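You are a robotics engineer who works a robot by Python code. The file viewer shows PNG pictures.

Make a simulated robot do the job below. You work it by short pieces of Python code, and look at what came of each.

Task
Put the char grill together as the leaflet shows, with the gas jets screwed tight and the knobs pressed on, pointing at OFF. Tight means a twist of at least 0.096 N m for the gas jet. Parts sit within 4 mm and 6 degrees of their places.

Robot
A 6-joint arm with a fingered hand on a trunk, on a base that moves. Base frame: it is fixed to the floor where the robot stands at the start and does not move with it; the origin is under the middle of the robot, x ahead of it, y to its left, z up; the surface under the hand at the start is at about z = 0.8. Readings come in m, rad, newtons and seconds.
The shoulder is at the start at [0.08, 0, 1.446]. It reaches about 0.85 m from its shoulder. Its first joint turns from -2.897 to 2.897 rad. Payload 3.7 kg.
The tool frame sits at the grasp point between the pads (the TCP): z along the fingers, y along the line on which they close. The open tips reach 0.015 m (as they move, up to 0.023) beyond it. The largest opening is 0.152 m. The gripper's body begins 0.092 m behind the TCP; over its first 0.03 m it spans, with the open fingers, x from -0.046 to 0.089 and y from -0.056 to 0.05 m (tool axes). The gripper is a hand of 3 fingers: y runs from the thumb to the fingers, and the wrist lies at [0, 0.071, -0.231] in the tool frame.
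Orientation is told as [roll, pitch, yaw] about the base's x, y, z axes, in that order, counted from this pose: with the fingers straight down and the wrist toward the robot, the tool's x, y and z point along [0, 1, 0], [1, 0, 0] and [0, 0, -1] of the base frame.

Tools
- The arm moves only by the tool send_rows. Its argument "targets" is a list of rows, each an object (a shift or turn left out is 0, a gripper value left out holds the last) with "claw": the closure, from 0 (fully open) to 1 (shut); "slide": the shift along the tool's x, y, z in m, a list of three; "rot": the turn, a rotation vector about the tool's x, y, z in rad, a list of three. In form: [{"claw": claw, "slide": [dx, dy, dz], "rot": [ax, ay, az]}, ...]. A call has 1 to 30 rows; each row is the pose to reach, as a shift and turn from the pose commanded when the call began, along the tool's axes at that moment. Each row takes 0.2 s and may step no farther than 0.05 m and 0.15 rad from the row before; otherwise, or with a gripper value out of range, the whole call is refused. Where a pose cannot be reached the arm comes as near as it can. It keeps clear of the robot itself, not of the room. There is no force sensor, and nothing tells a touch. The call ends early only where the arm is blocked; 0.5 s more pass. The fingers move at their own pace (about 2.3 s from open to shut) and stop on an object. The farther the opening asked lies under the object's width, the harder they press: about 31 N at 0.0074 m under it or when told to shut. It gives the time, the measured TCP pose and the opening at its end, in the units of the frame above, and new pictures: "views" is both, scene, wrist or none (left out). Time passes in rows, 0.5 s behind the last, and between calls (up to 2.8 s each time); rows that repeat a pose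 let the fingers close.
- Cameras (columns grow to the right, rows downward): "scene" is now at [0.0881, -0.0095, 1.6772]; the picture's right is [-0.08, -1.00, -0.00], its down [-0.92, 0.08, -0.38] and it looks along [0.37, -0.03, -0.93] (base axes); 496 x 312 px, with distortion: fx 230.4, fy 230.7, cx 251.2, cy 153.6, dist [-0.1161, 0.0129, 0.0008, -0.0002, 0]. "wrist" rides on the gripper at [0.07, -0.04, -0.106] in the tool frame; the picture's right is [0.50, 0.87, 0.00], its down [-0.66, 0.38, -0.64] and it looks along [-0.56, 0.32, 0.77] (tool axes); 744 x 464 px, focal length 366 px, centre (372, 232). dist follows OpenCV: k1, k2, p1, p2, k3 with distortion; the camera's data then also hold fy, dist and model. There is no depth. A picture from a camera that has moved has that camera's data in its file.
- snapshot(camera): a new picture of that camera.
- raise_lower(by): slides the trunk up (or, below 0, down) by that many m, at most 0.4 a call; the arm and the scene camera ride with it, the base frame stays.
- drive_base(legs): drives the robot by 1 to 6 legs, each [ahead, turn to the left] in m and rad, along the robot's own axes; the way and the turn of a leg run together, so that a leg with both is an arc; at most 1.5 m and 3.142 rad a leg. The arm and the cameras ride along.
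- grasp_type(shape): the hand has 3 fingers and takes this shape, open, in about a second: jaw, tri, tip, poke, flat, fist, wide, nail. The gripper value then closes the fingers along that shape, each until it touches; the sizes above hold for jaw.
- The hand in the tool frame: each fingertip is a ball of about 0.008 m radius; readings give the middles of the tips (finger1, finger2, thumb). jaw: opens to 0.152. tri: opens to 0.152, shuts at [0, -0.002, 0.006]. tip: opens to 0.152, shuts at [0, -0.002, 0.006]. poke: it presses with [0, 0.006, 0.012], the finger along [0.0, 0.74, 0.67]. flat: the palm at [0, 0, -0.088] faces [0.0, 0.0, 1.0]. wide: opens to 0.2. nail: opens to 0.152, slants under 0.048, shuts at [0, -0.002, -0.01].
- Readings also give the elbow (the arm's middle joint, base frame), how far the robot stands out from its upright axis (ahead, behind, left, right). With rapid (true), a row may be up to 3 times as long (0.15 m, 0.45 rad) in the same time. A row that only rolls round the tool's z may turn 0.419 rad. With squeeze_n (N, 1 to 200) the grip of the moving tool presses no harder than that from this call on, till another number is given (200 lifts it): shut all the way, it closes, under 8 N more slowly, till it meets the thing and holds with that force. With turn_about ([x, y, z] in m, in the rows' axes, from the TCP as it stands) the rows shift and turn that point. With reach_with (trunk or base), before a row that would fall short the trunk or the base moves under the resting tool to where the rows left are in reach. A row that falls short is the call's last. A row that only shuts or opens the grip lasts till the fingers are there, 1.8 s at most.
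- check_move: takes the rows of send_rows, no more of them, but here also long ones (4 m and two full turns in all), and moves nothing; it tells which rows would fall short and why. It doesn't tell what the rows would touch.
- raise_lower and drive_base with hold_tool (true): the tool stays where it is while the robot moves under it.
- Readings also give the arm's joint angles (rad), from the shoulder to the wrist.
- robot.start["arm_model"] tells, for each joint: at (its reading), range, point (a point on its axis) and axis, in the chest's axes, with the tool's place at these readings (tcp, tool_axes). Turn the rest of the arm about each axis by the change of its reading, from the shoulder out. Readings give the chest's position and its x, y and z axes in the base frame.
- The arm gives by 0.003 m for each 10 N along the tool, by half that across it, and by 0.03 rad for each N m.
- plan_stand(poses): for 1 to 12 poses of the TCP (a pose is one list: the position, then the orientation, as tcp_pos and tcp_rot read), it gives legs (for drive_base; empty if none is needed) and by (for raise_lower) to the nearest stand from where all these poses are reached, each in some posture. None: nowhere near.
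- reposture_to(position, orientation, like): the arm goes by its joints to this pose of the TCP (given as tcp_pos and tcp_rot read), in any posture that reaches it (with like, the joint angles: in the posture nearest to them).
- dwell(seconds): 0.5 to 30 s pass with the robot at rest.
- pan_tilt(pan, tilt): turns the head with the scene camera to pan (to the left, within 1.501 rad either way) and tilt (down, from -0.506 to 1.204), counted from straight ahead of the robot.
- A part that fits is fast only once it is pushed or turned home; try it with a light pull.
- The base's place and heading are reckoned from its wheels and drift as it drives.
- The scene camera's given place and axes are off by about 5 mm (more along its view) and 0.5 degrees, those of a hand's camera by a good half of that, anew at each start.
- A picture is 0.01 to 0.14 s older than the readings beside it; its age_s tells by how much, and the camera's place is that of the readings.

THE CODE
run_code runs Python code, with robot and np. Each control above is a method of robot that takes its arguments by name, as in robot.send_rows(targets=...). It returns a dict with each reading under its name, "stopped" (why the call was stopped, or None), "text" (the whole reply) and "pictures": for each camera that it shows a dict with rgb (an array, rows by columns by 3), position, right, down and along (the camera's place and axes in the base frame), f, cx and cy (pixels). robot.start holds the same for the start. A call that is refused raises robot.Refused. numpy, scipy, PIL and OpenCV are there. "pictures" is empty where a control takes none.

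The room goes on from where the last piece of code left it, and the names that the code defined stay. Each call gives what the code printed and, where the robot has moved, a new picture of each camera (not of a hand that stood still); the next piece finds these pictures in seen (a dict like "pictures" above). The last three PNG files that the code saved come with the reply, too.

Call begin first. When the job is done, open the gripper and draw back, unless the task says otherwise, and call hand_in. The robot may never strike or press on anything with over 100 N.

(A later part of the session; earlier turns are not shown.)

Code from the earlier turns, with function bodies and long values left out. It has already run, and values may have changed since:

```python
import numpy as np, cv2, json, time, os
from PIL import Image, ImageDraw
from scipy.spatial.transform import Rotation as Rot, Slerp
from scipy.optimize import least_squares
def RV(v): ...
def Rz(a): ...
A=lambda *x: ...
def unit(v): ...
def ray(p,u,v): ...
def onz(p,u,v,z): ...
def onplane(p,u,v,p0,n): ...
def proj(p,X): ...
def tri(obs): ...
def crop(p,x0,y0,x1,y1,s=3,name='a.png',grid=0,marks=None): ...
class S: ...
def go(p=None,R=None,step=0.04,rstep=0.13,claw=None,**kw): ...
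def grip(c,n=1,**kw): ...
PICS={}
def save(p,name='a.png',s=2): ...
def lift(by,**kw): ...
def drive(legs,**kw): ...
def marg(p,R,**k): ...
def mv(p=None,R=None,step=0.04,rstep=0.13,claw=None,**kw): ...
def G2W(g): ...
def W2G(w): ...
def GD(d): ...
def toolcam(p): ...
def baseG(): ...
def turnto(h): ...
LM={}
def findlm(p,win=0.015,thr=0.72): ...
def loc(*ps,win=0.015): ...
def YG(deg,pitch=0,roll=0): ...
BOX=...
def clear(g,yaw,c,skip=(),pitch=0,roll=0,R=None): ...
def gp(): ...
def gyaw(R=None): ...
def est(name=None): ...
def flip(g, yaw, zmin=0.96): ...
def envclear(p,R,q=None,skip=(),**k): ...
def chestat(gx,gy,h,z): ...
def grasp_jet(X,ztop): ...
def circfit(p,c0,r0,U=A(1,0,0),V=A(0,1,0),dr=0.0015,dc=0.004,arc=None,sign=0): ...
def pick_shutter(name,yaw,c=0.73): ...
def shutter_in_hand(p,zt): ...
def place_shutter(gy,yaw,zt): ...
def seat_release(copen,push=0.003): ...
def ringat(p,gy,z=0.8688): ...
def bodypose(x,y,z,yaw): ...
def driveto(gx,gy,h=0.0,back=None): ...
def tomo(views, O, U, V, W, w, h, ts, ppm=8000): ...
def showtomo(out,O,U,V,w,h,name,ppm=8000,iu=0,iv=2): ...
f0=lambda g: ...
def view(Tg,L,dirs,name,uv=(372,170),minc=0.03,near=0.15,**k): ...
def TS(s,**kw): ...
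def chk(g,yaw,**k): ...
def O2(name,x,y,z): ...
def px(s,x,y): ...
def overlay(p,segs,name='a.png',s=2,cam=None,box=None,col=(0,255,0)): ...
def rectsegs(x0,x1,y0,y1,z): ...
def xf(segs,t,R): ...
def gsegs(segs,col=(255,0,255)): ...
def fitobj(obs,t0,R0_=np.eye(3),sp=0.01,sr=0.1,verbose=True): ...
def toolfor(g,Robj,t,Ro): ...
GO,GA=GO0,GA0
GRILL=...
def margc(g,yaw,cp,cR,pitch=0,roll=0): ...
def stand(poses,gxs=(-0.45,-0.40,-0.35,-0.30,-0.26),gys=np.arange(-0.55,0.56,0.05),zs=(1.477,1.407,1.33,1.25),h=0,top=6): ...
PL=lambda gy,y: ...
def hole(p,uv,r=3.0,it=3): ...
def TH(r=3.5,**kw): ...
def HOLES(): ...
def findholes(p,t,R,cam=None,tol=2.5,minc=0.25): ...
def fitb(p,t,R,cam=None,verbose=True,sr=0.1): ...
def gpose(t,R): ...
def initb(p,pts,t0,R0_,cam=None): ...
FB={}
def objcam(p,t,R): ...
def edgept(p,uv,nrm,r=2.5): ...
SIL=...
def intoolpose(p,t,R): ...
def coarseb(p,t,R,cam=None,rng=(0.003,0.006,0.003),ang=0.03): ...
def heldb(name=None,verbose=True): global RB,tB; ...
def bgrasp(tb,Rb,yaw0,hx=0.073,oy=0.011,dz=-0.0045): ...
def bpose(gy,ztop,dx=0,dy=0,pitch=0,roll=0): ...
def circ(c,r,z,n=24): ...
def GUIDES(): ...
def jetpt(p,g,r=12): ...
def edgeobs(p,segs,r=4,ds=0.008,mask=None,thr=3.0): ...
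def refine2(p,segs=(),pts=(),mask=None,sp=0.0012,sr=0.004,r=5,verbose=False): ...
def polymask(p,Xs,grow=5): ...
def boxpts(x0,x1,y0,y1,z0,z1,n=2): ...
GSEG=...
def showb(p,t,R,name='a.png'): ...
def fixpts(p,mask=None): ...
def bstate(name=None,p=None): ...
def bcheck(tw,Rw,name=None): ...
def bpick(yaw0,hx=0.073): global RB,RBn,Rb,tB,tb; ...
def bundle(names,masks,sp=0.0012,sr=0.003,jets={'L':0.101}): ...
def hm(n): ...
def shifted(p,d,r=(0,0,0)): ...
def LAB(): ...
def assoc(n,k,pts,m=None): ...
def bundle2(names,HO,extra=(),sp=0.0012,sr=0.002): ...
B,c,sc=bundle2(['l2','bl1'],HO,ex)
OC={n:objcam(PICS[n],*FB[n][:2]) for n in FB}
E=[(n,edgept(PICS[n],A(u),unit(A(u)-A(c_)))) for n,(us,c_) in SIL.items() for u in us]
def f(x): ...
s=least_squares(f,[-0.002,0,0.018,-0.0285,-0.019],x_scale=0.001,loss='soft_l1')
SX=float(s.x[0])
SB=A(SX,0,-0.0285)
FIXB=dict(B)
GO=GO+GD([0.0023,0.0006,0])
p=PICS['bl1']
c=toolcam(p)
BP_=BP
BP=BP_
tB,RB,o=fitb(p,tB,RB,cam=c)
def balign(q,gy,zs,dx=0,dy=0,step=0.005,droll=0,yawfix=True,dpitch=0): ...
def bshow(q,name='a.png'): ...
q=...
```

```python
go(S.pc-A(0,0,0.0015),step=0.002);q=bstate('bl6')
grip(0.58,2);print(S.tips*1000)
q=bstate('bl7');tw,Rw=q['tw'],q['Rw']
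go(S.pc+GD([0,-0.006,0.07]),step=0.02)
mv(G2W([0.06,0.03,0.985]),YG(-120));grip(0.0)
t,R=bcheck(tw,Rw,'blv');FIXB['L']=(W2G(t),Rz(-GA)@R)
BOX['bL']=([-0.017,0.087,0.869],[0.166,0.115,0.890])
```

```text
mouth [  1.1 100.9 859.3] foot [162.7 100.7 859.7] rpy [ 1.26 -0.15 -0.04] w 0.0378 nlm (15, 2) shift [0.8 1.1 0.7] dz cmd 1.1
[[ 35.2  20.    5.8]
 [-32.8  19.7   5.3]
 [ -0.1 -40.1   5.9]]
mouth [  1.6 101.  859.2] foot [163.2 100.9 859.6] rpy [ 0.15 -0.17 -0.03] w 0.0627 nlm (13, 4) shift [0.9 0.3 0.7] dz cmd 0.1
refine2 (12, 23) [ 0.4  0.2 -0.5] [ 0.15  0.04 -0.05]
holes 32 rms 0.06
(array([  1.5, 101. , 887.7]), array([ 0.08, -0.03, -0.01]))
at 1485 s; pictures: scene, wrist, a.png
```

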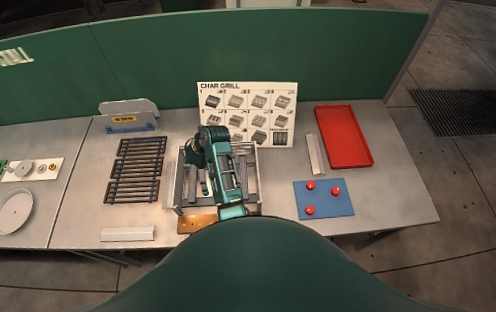

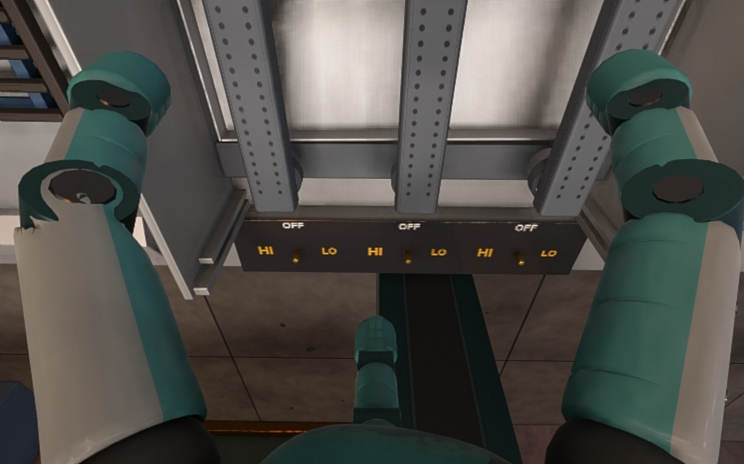

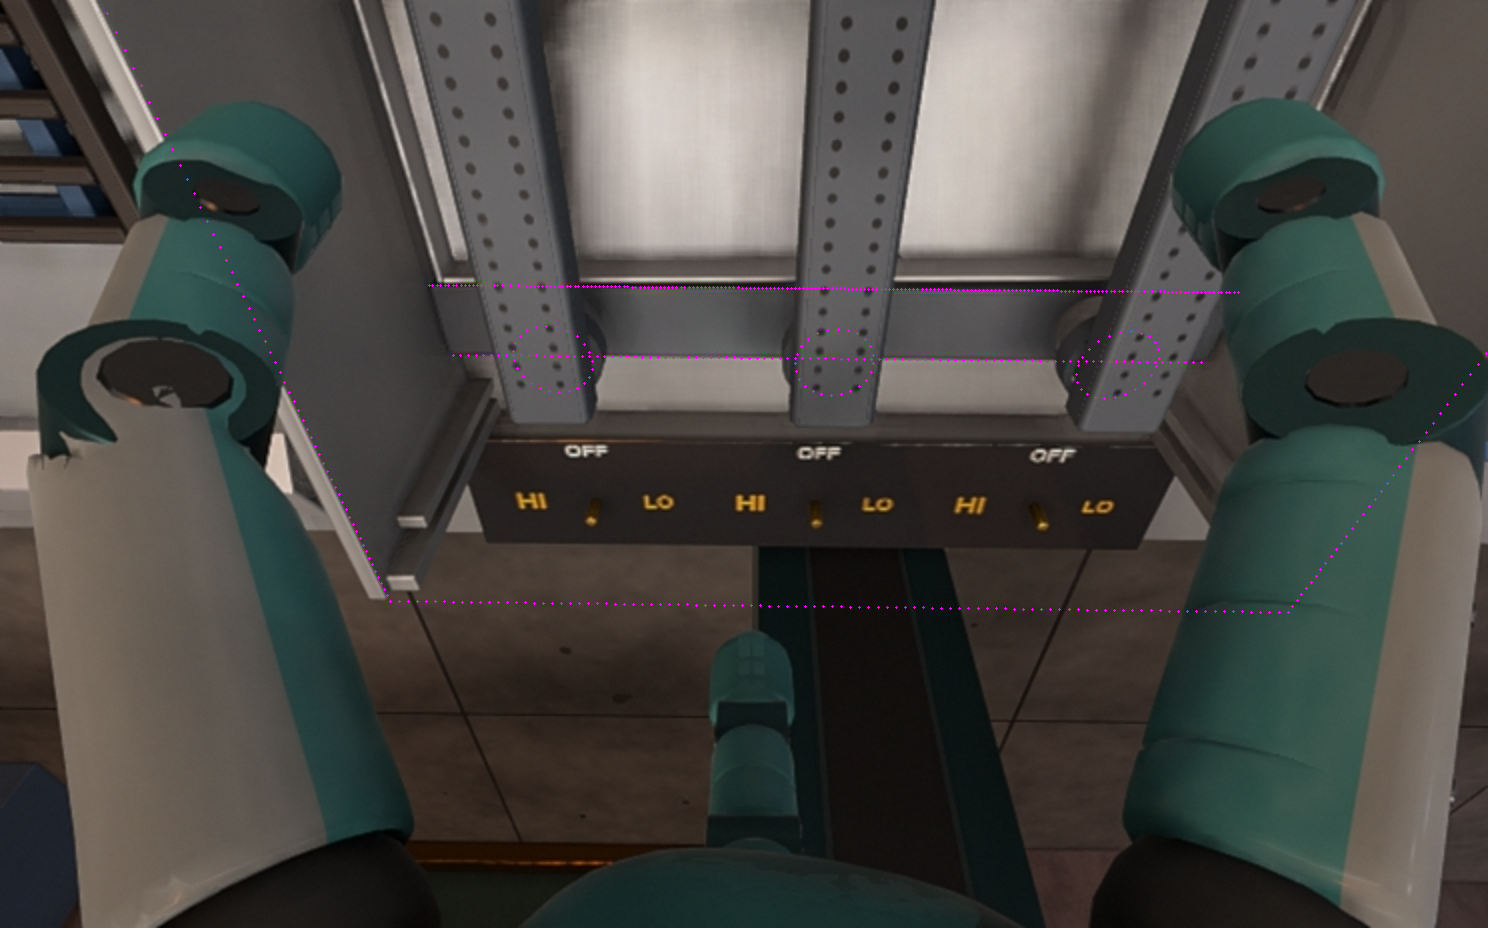

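```python
def refall(p,verbose=True,extra=()):
    m=np.zeros(p['rgb'].shape[:2],bool)
    for n,(g,Rg) in FIXB.items(): m|=polymask(p,G2W(g)+boxpts(-0.019,0.166,-0.018,0.018,-0.03,0,8)@(Rz(GA)@Rg).T)
    lab=[(G2W(LM[k]),uv) for k,(uv,s) in findlm(p,0.006,0.8).items()]+list(extra)
    q=refine2(p,(),pts=lab) if lab else p
    q=refine2(p,(),pts=lab+fixpts(q),verbose=verbose);return q
print([ (y,round(marg(G2W([-0.01,0.09,0.985]),YG(y)),2)) for y in (-120,-130,-140,-150)])
mv(G2W([-0.01,0.10,0.985]),YG(-135));PICS['sl1']=refall(est());save(PICS['sl1'],'a.png')
mv(G2W([-0.04,-0.08,0.99]),YG(-120));PICS['sl2']=refall(est());save(PICS['sl2'],'b.png')
mv(G2W([-0.06,-0.06,0.97]),YG(-90),rstep=0.1) if marg(G2W([-0.06,-0.06,0.97]),YG(-90))>0.03 else None
print(gp(),gyaw())
```

```text
[(-120, np.float64(0.44)), (-130, np.float64(0.27)), (-140, np.float64(0.08)), (-150, np.float64(-0.12))]
refine2 (13, 0) [ 0.9 -0.1 -0.9] [ 0.03 -0.1   0.04]
refine2 (7, 0) [ 1.7  1.1 -0.1] [ 0.11 -0.11 -0.13]
[-59.4 -60.1 968.8] -89.67967496079446
at 1489 s; pictures: scene, wrist, a.png, b.png
```

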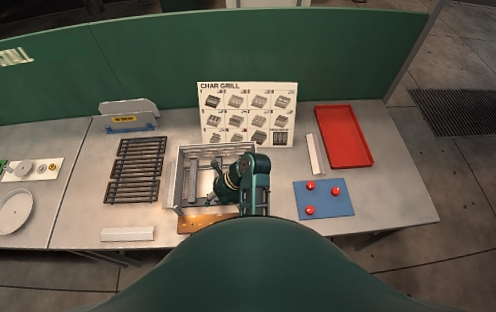

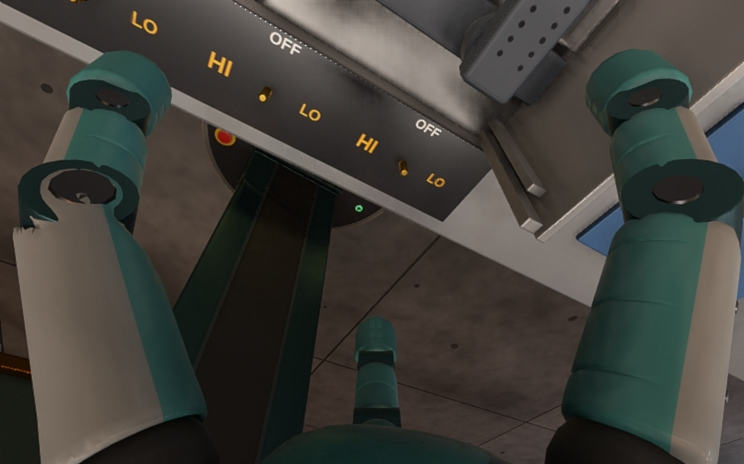

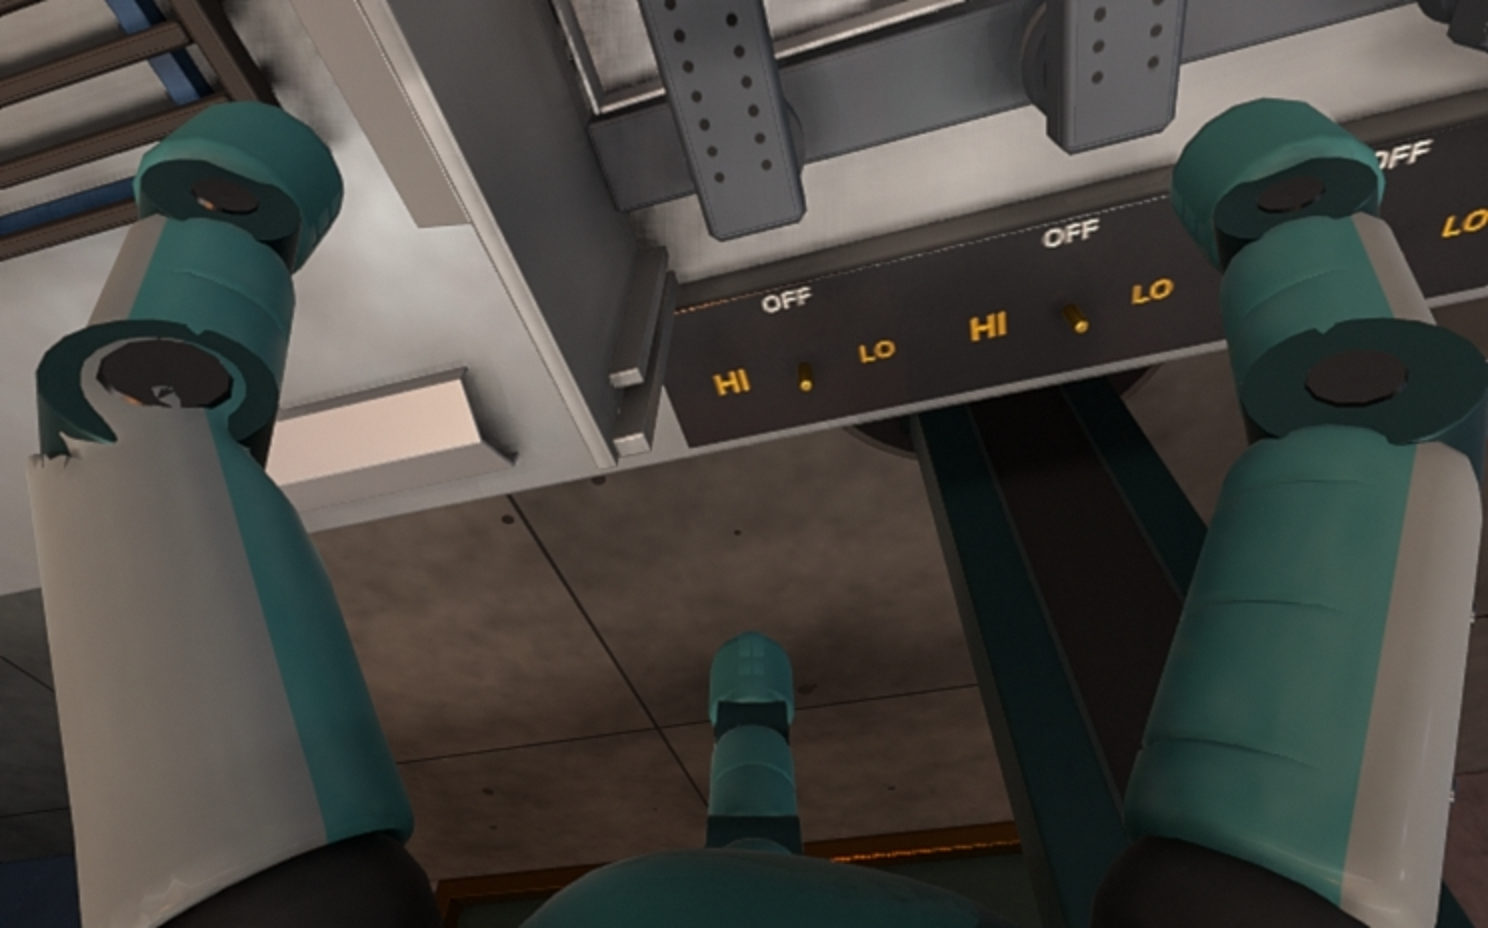

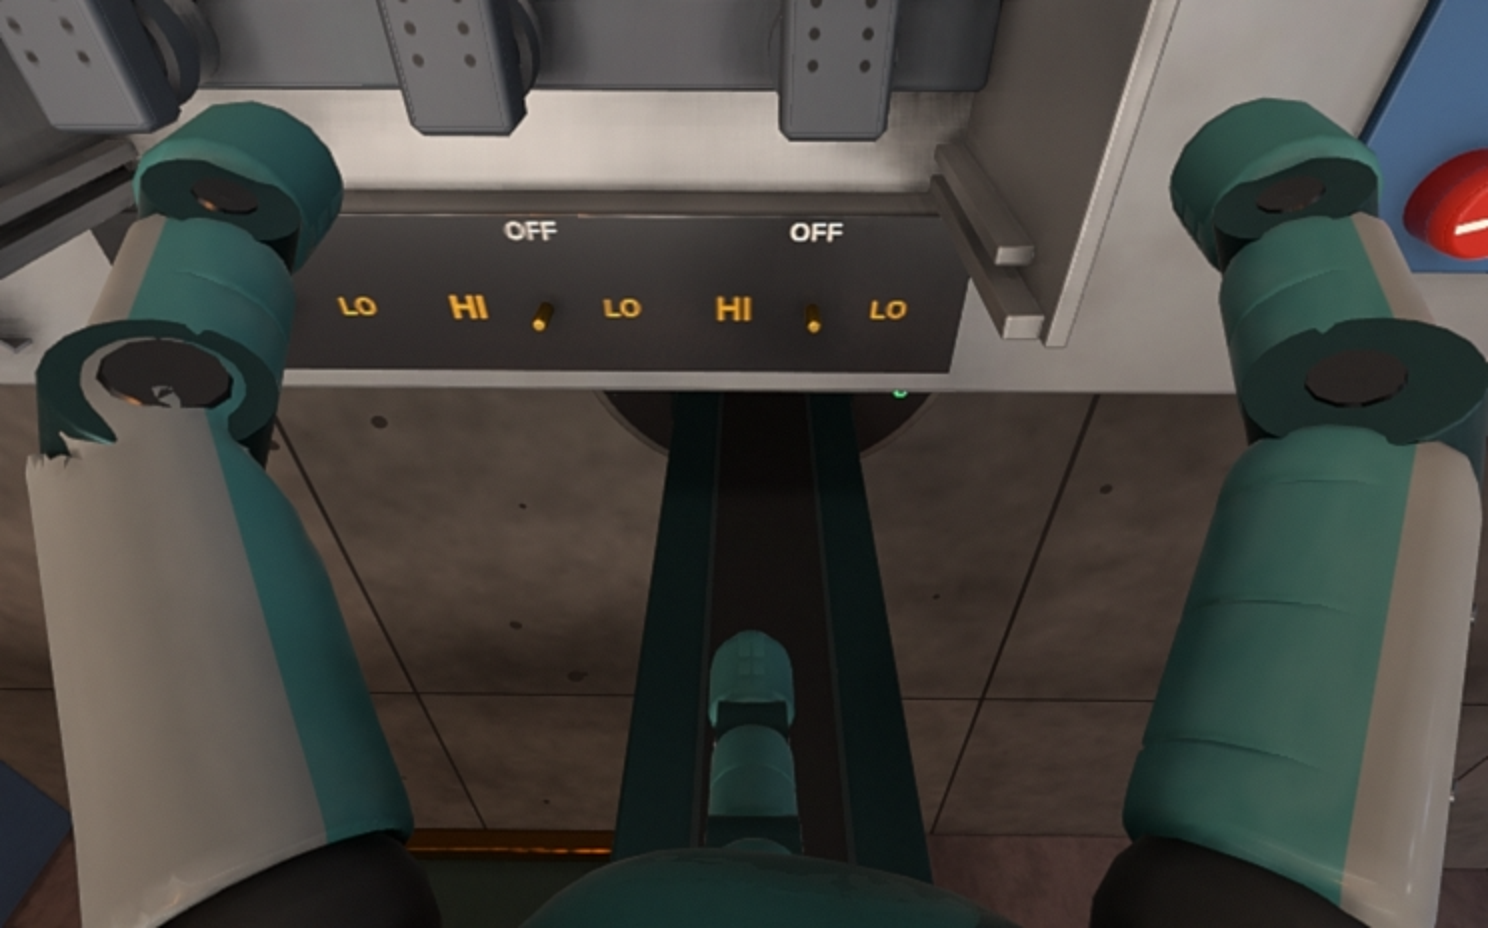

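```python
PICS['sl3']=refall(est())
PICS['l2r']=refall(shifted(PICS['l2'],[0.0023,0.0006,0]))
PICS['blvr']=refall(PICS['blv'])
def zoom(items,name='a.png',s=8,w=70):
    ims=[]
    for n,(u,v) in items:
        u0=int(np.clip(u-w//2,0,744-w));v0=int(np.clip(v-w//2,0,464-w));I=crop(PICS[n],u0,v0,u0+w,v0+w,s,None,10);I=I if isinstance(I,Image.Image) else Image.fromarray(np.array(I));ImageDraw.Draw(I).text((200,w*s-14),n,fill=(255,255,0));ims.append(np.array(I))
    k=max(1,1900//(w*s));rows=[]
    for i in range(0,len(ims),k):
        r=ims[i:i+k];r+=[np.zeros_like(ims[0])]*((k-len(r)) if len(ims)>k else 0);rows.append(np.hstack(r))
    Image.fromarray(np.vstack(rows)).save(name)
zoom([('sl1',(315,208)),('l2r',(475,315)),('blvr',(203,277)),('sl2',(510,148)),('sl3',(533,208))])
```

```text
refine2 (16, 0) [ 2.3  1.1 -0.6] [0.04 0.03 0.02]
refine2 (21, 0) [-0.5 -0.6 -0.5] [ 0.35 -0.2   0.13]
refine2 (27, 0) [ 0.3  0.3 -0.6] [ 0.11 -0.05 -0.04]
at 1489 s; pictures: a.png
```

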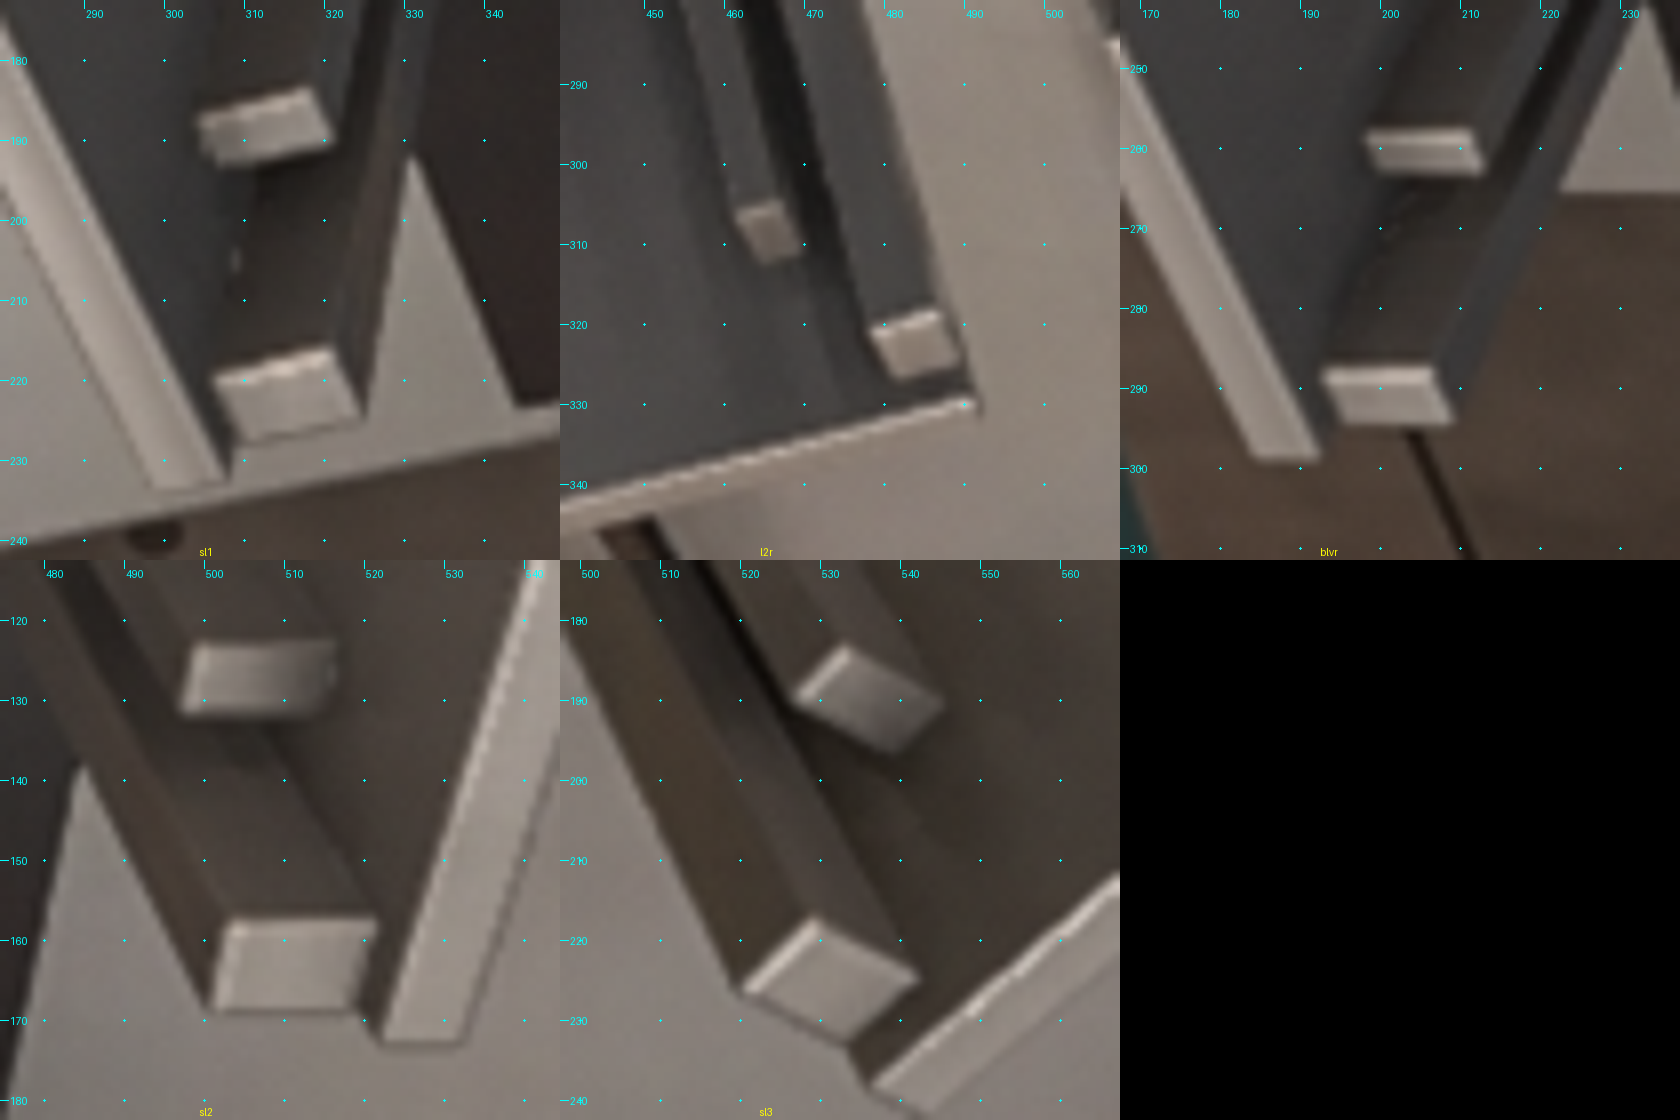

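```python
def T1(**kw):
    X,e=tri([(PICS[v],x,y) for v,(x,y) in kw.items()]);return (W2G(X)*1000).round(1),np.round(np.abs(np.array(e)).max(),1)
print('L inner: rear',T1(sl1=(318.7,183.2),l2r=(461.3,306),blvr=(211.5,257.3)),'front',T1(sl1=(321.5,190.3),l2r=(467,304.3),blvr=(213.3,263.3)),'front-out',T1(sl1=(306.5,193.5),l2r=(470,311),blvr=(199.7,263.3)))
print('L outer: rear',T1(sl1=(321,215.5),l2r=(478,320.3),blvr=(206.7,287)),'front',T1(sl1=(325,224.7),l2r=(486.7,317.7),blvr=(209.3,294.5)),'rear-out',T1(sl1=(306,219.3),l2r=(481.3,327.3),blvr=(192.5,287.3)))
print('R inner: rear',T1(sl2=(498.7,122.5),sl3=(533,183)),'front',T1(sl2=(496.7,132),sl3=(526.3,190)),T1(sl2=(516.5,122.5),sl3=(545.5,190.5)))
print('R outer: rear',T1(sl2=(502.7,157),sl3=(529.3,217)),'front',T1(sl2=(500.7,169),sl3=(520,226.5)),T1(sl2=(521.8,157),sl3=(542.5,224.7)))
print('wall',T1(sl1=(308.3,232.7),l2r=(491.5,329.5),blvr=(192.7,299)),T1(sl2=(522,172.7),sl3=(536,238.3)))
```

```text
L inner: rear (array([-35.5, 142.8, 912.5]), np.float64(0.7)) front (array([-40.6, 142.8, 912.8]), np.float64(0.6)) front-out (array([-40.4, 152.1, 913.2]), np.float64(0.8))
L outer: rear (array([-46. , 142.9, 930.2]), np.float64(0.7)) front (array([-53.2, 143. , 930.2]), np.float64(0.8)) rear-out (array([-46. , 152.1, 930.9]), np.float64(0.9))
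R inner: rear (array([ -35.3, -142.7,  912.6]), np.float64(0.1)) front (array([ -40.3, -142.6,  913.2]), np.float64(0.1)) (array([ -35.4, -152. ,  912.5]), np.float64(0.2))
R outer: rear (array([ -45.6, -142.4,  930.8]), np.float64(0.0)) front (array([ -52.5, -143. ,  930.7]), np.float64(0.0)) (array([ -45.8, -152.2,  930.4]), np.float64(0.2))
wall (array([-53.2, 152.8, 934.7]), np.float64(1.1)) (array([ -52.6, -153. ,  934. ]), np.float64(0.1))
at 1489 s; pictures: none, as the robot has not moved
```

```python
def stand2(poses,gxs,gys,zs,hs=(0,),top=5):
    out=[]
    for gx in gxs:
      for gy in gys:
        for z in zs:
          for h in hs:
            cp,cR=chestat(gx,gy,h,z);m=9
            for g,y,pt in poses:
                m=min(m,marg(G2W(g),YG(y,pt),cp=cp,cR=cR))
                if m<0: break
            out.append((round(float(m),2),gx,round(float(gy),2),z,h))
    out.sort(reverse=True);return out[:top]
print(YG(180,-15)[:,2]@GD([1,0,0]))
Z=(1.1,1.15,1.2,1.25,1.3,1.35);GY=np.arange(0.1,0.35,0.02)
for pt in (0,-8):
    print('panel',pt,stand2([((0.432,0.468,0.913),180,pt),((0.432,0.468,0.96),180,pt)],(-0.245,),GY,Z,(0,0.2)))
for pt in (0,-8,-12,-16,-20):
    print('guard',pt,stand2([((0.497,0.468,0.93),180,pt),((0.497,0.468,0.97),180,pt)],(-0.245,),GY,Z,(0,0.2),3))
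print('place',stand2([((-0.047,0,0.93),180,0),((-0.047,0,1.05),180,0)],(-0.5,-0.46,-0.42),np.arange(-0.4,0,0.05),(1.47,)))
print('place guard',stand2([((0.2,0,1.0),180,0),((0.2,0,1.08),180,0)],(-0.42,-0.35,-0.3),np.arange(-0.4,0,0.05),(1.47,)))
```

```text
0.25881904510252074
panel 0 [(0.37, -0.245, 0.16, 1.2, 0.2), (0.36, -0.245, 0.18, 1.2, 0), (0.36, -0.245, 0.16, 1.15, 0.2), (0.35, -0.245, 0.18, 1.25, 0.2), (0.34, -0.245, 0.2, 1.3, 0.2)]
panel -8 [(0.47, -0.245, 0.12, 1.2, 0.2), (0.46, -0.245, 0.2, 1.35, 0), (0.46, -0.245, 0.16, 1.3, 0.2), (0.45, -0.245, 0.14, 1.25, 0.2), (0.44, -0.245, 0.18, 1.3, 0)]
guard 0 [(0.08, -0.245, 0.34, 1.2, 0), (0.08, -0.245, 0.34, 1.15, 0), (0.05, -0.245, 0.34, 1.2, 0.2)]
guard -8 [(0.29, -0.245, 0.24, 1.2, 0), (0.27, -0.245, 0.26, 1.25, 0), (0.27, -0.245, 0.24, 1.15, 0)]
guard -12 [(0.35, -0.245, 0.2, 1.2, 0.2), (0.34, -0.245, 0.22, 1.25, 0.2), (0.33, -0.245, 0.22, 1.2, 0)]
guard -16 [(0.42, -0.245, 0.18, 1.15, 0), (0.41, -0.245, 0.22, 1.3, 0.2), (0.4, -0.245, 0.2, 1.25, 0)]
guard -20 [(0.47, -0.245, 0.22, 1.3, 0), (0.47, -0.245, 0.18, 1.25, 0.2), (0.47, -0.245, 0.16, 1.2, 0.2)]
place [(0.54, -0.5, -0.4, 1.47, 0), (0.48, -0.5, -0.35, 1.47, 0), (0.45, -0.46, -0.4, 1.47, 0), (0.44, -0.5, -0.3, 1.47, 0), (0.41, -0.5, -0.25, 1.47, 0)]
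place guard [(0.59, -0.3, -0.4, 1.47, 0), (0.55, -0.35, -0.35, 1.47, 0), (0.51, -0.3, -0.35, 1.47, 0), (0.45, -0.3, -0.3, 1.47, 0), (0.44, -0.35, -0.3, 1.47, 0)]
at 1489 s; pictures: none, as the robot has not moved
```

```python
grip(0.6)
mv(G2W([-0.03,-0.08,1.06]),YG(-125))
flip([-0.03,-0.08,1.06],135)
driveto(-0.44,0.205,0.0)
print(gp(),gyaw(),S.cp)
mv(G2W([-0.03,-0.04,1.0]),YG(108));grip(0.0)
p=est('l3');loc(p,win=0.025);print(baseG())
```

```text
flip: min z 1.047 max tilt 66 max gx 0.11 40
base [-0.0013 -0.3083  1.802 ] None
base [-0.0714 -0.0165  1.796 ] None
base [-0.0675 -0.0136  0.175 ] None
baseG [-0.4532  0.201  -0.0162]
[ -39.4  239.9 1057. ] 137.95645704468163 [-0.0674 -0.0147  1.4637]
G shift mm [-10.76   3.69] deg 0.93 n 6 rms px 0.12
G shift mm [ 0.01 -0.01] deg 0.0 n 6 rms px 0.08
[-0.4401  0.2026 -0.0325]
at 1517 s; pictures: scene, wrist
```

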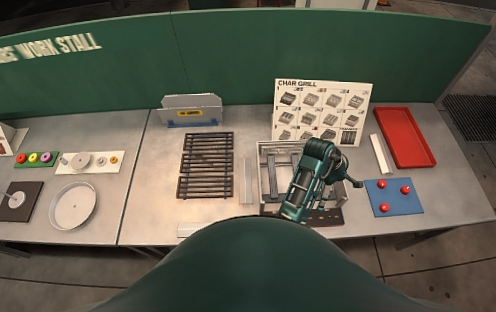

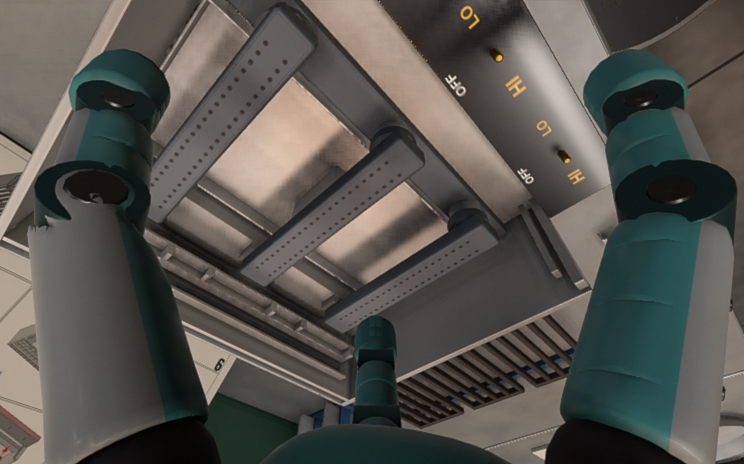

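```python
mv(G2W([0.05,0.3,1.04]),YG(150))
turnto(0.08)
r=drive([[0.197,0]]);print(r.get('stopped'),baseG(),gp(),gyaw())
mv(G2W([0.30,0.36,1.04]),YG(150));pa=est('p0');save(pa,'a.png')
lift(-0.16,hold_tool=True);print(S.cp)
print([marg(G2W([0.42,0.36,1.02]),YG(y)) for y in (150,160,170,180)])
```

```text
base [-0.0702 -0.01    0.291 ] None
base [0.1292 0.0422 0.29  ] None
None [-0.2361  0.2167  0.0825] [ 237.6  370.6 1039.9] 156.61857720909808
[0.1251 0.0433 1.3049]
[np.float64(0.4074671598900754), np.float64(0.3869931785965801), np.float64(0.2268147248483463), np.float64(0.06654266872486492)]
at 1527 s; pictures: scene, wrist, a.png
```

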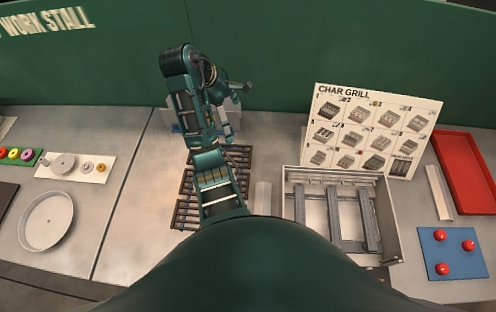

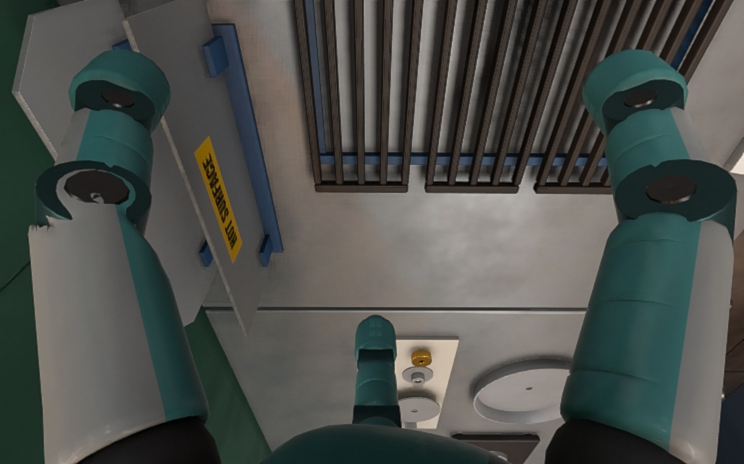

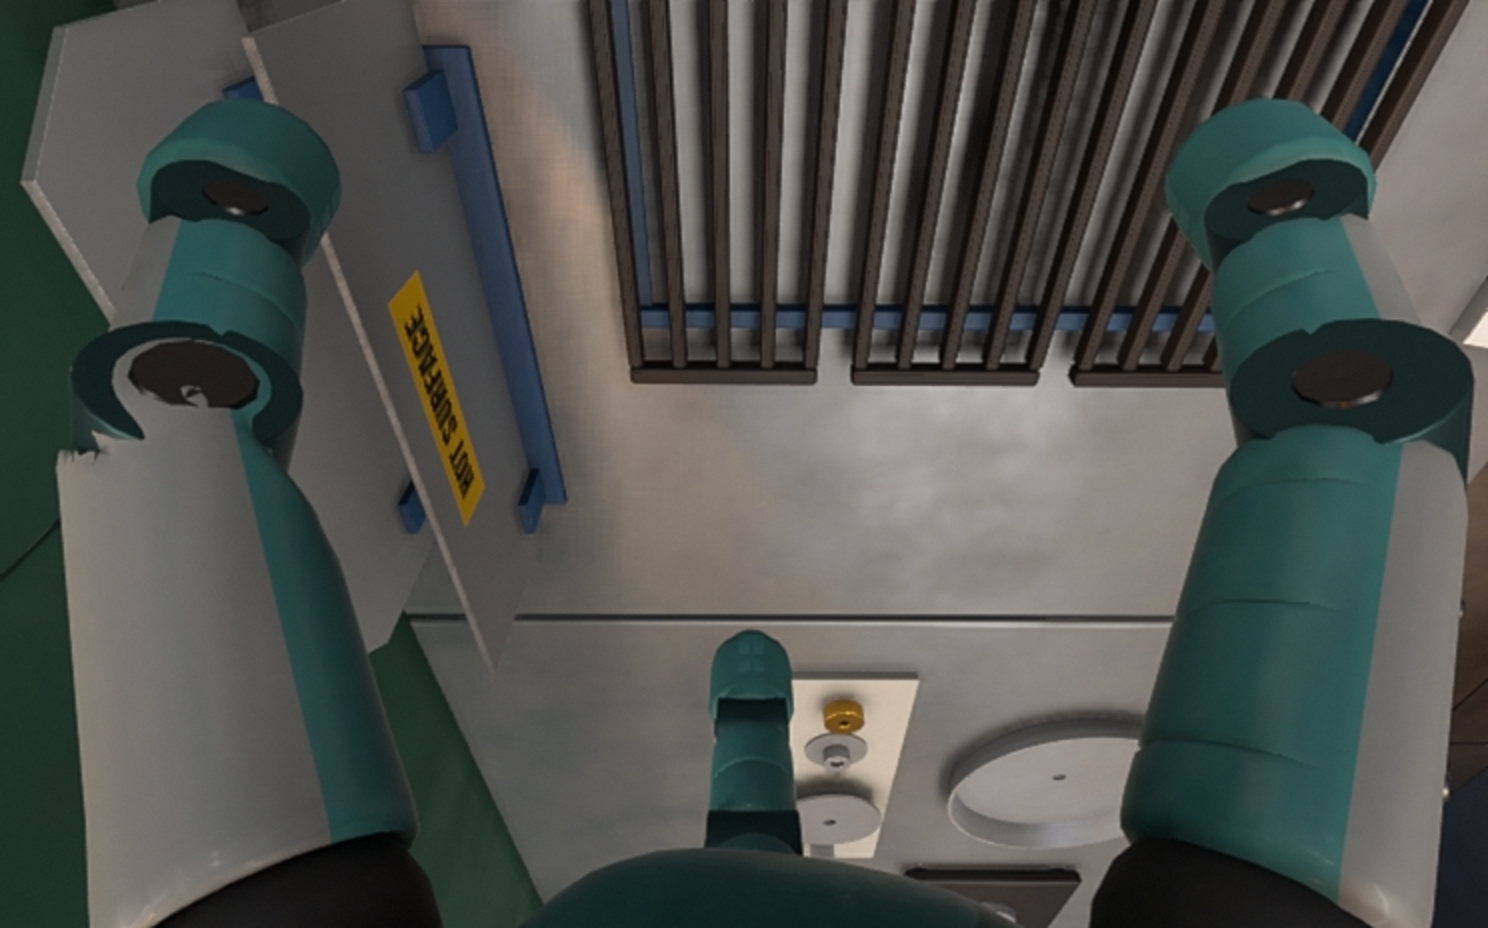

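```python
mv(G2W([0.43,0.33,1.01]),YG(170));pb=est('p1');save(pb,'a.png');print(envclear(S.p,S.R,S.q))
print(marg(G2W([0.432,0.468,0.99]),YG(180)),marg(G2W([0.432,0.468,0.91]),YG(180)))
mv(G2W([0.42,0.42,0.99]),YG(180));pc=est('p2');save(pc,'b.png');print(envclear(S.p,S.R,S.q))
```

```text
(0.028, 'back')
0.29112243003939886 0.38026190668417703
(0.024, 'rack')
at 1530 s; pictures: scene, wrist, a.png, b.png
```

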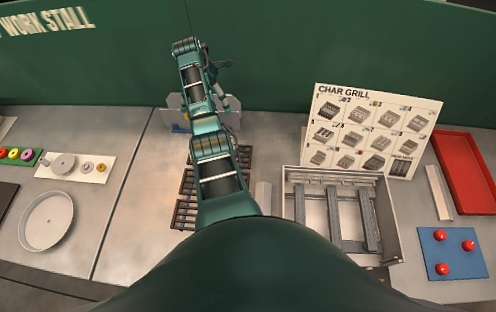

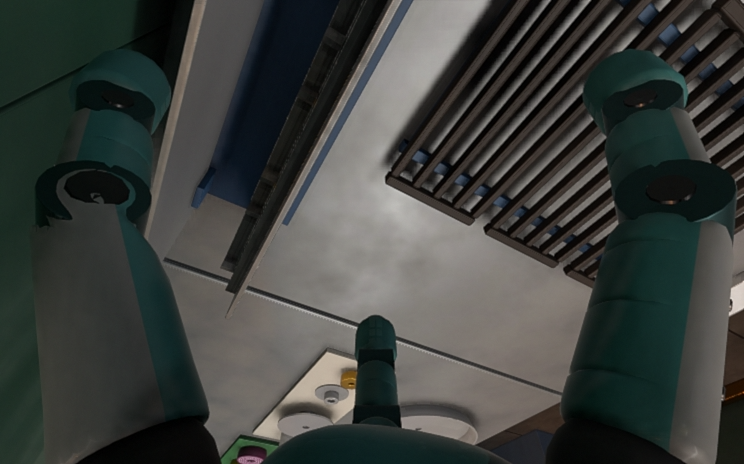

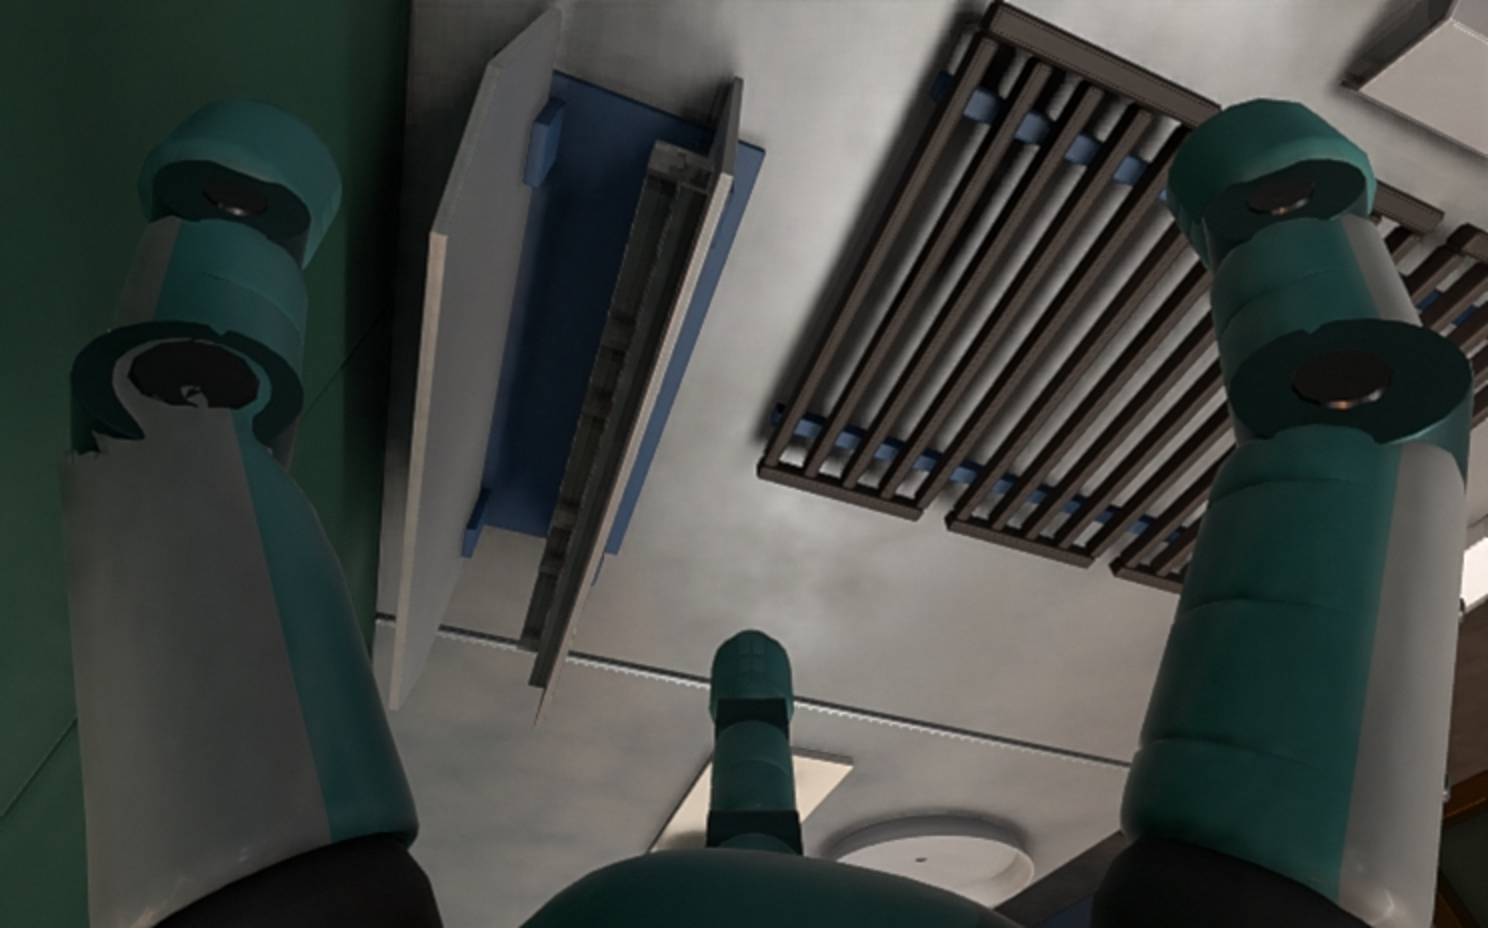

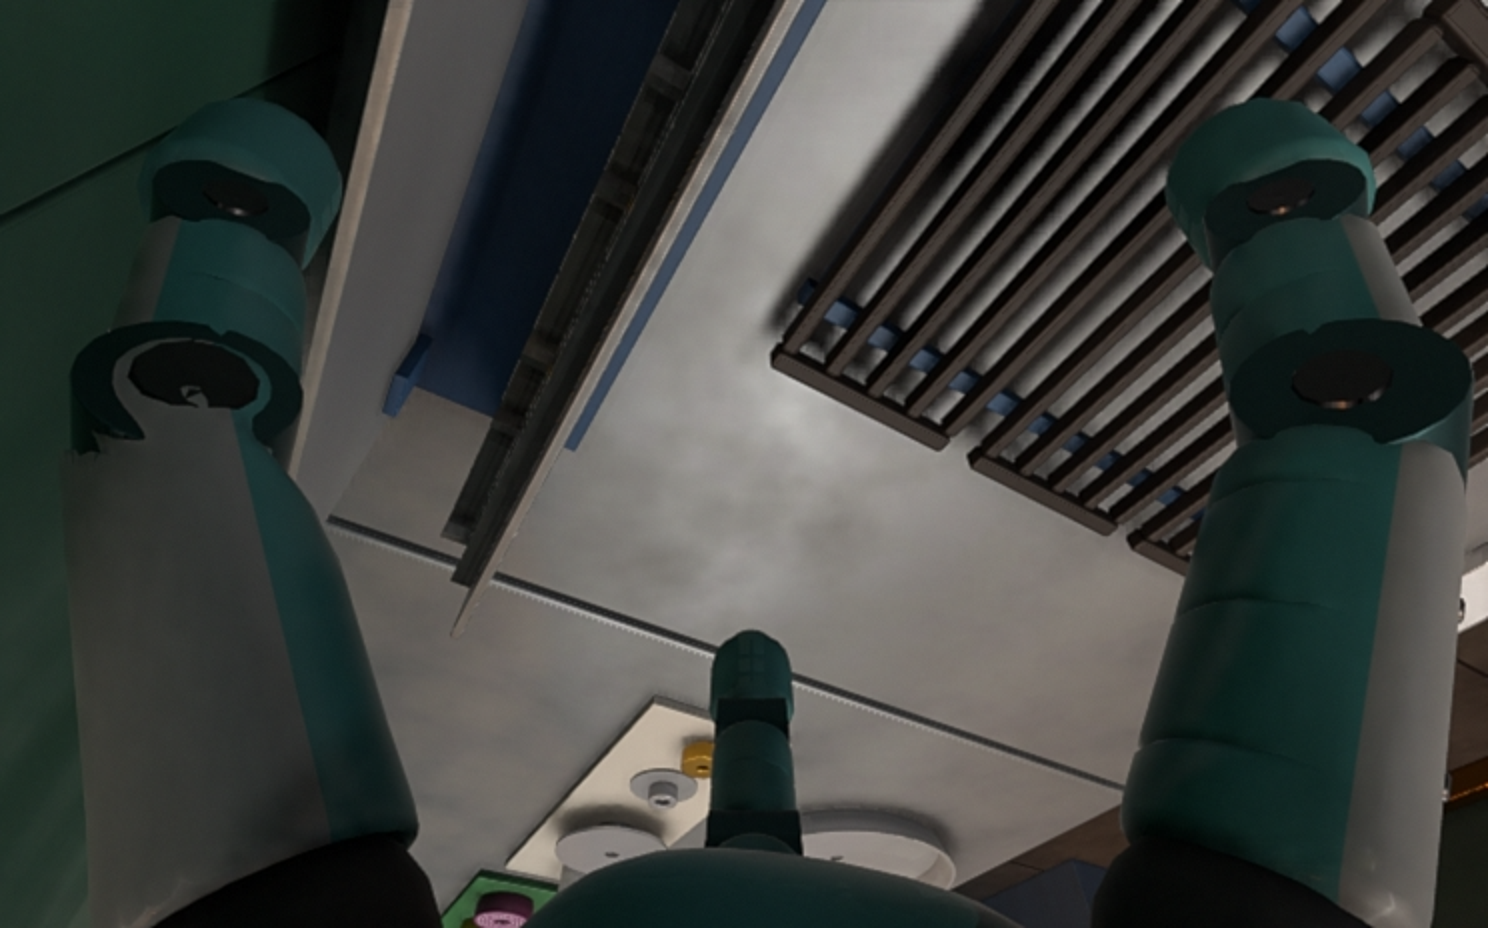

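```python
def bright(n,g=0.6):
    q=dict(PICS[n]);q['rgb']=(255*(q['rgb']/255.)**g).astype(np.uint8);PICS[n+'b']=q
for n in ('p0','p1','p2'): bright(n)
zoom([('p1b',(350,68)),('p1b',(270,335)),('p2b',(235,290)),('p0b',(135,30)),('p0b',(245,315)),('p1b',(235,85))],s=7,w=86)
```

```text
at 1530 s; pictures: a.png
```

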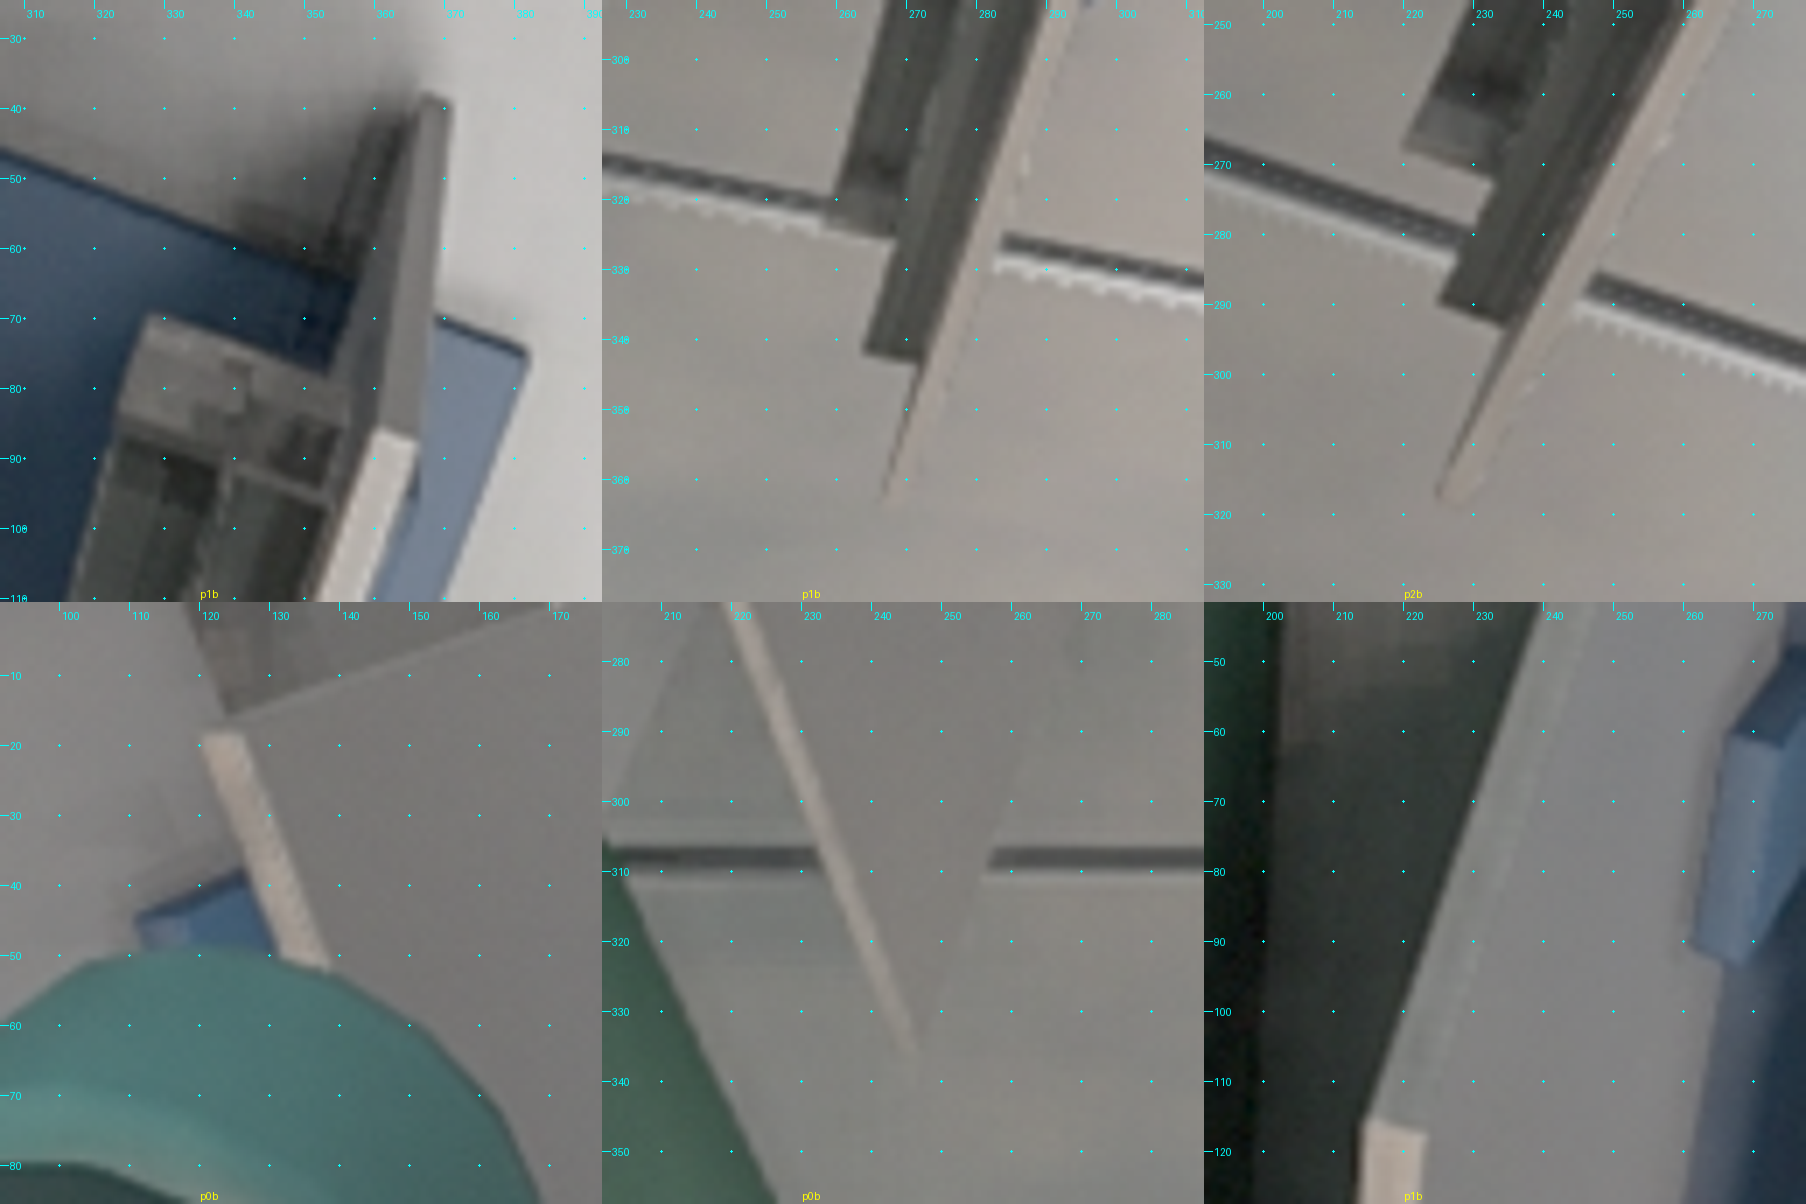

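```python
def O1(n,u,v,z): return (W2G(onz(PICS[n],u,v,z))*1000).round(1)
def OX(n,u,v,x): return (W2G(onplane(PICS[n],u,v,G2W([x,0,0]),GD([1,0,0])))*1000).round(1)
def OY(n,u,v,y): return (W2G(onplane(PICS[n],u,v,G2W([0,y,0]),GD([0,1,0])))*1000).round(1)
print('top right back',T1(p0=(120.3,18.3),p1=(359.7,85.3)),'front',T1(p0=(126.3,18.5),p1=(366.3,87.7)))
print('top left back',T1(p0=(244,336.5),p1=(266.5,363),p2=(224.5,317.7)))
print('grate ledge left end',T1(p1=(263.5,342),p2=(224.7,290)),'radiant ledge left',T1(p1=(257.7,323.5),p2=(219.7,268)))
print('guard top right',T1(p0=(11.5,90),p1=(214,115)),T1(p0=(17.5,90),p1=(223.5,117.5)))
print('bottom right',O1('p1',366.7,37.7,0.8065),O1('p1',371.3,39.3,0.8065),O1('p1',371.3,39.3,0.810))
print('rack top',T1(p0=(234.5,23),p1=(382,74.5)))
```

```text
top right back (array([441.4, 320.3, 913. ]), np.float64(0.1)) front (array([437.6, 320.2, 913.6]), np.float64(0.2))
top left back (array([440.8, 625.6, 914.3]), np.float64(1.4))
grate ledge left end (array([448.7, 626.1, 889.2]), np.float64(0.4)) radiant ledge left (array([459.7, 629.2, 865.5]), np.float64(0.6))
guard top right (array([509. , 353.5, 932.8]), np.float64(0.7)) (array([504. , 352.8, 934.1]), np.float64(0.3))
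bottom right [438.2 319.5 806.5] [434.5 319.3 806.5] [434.8 318.6 810. ]
rack top (array([416.3, 343.4, 798. ]), np.float64(0.3))
at 1530 s; pictures: none, as the robot has not moved
```

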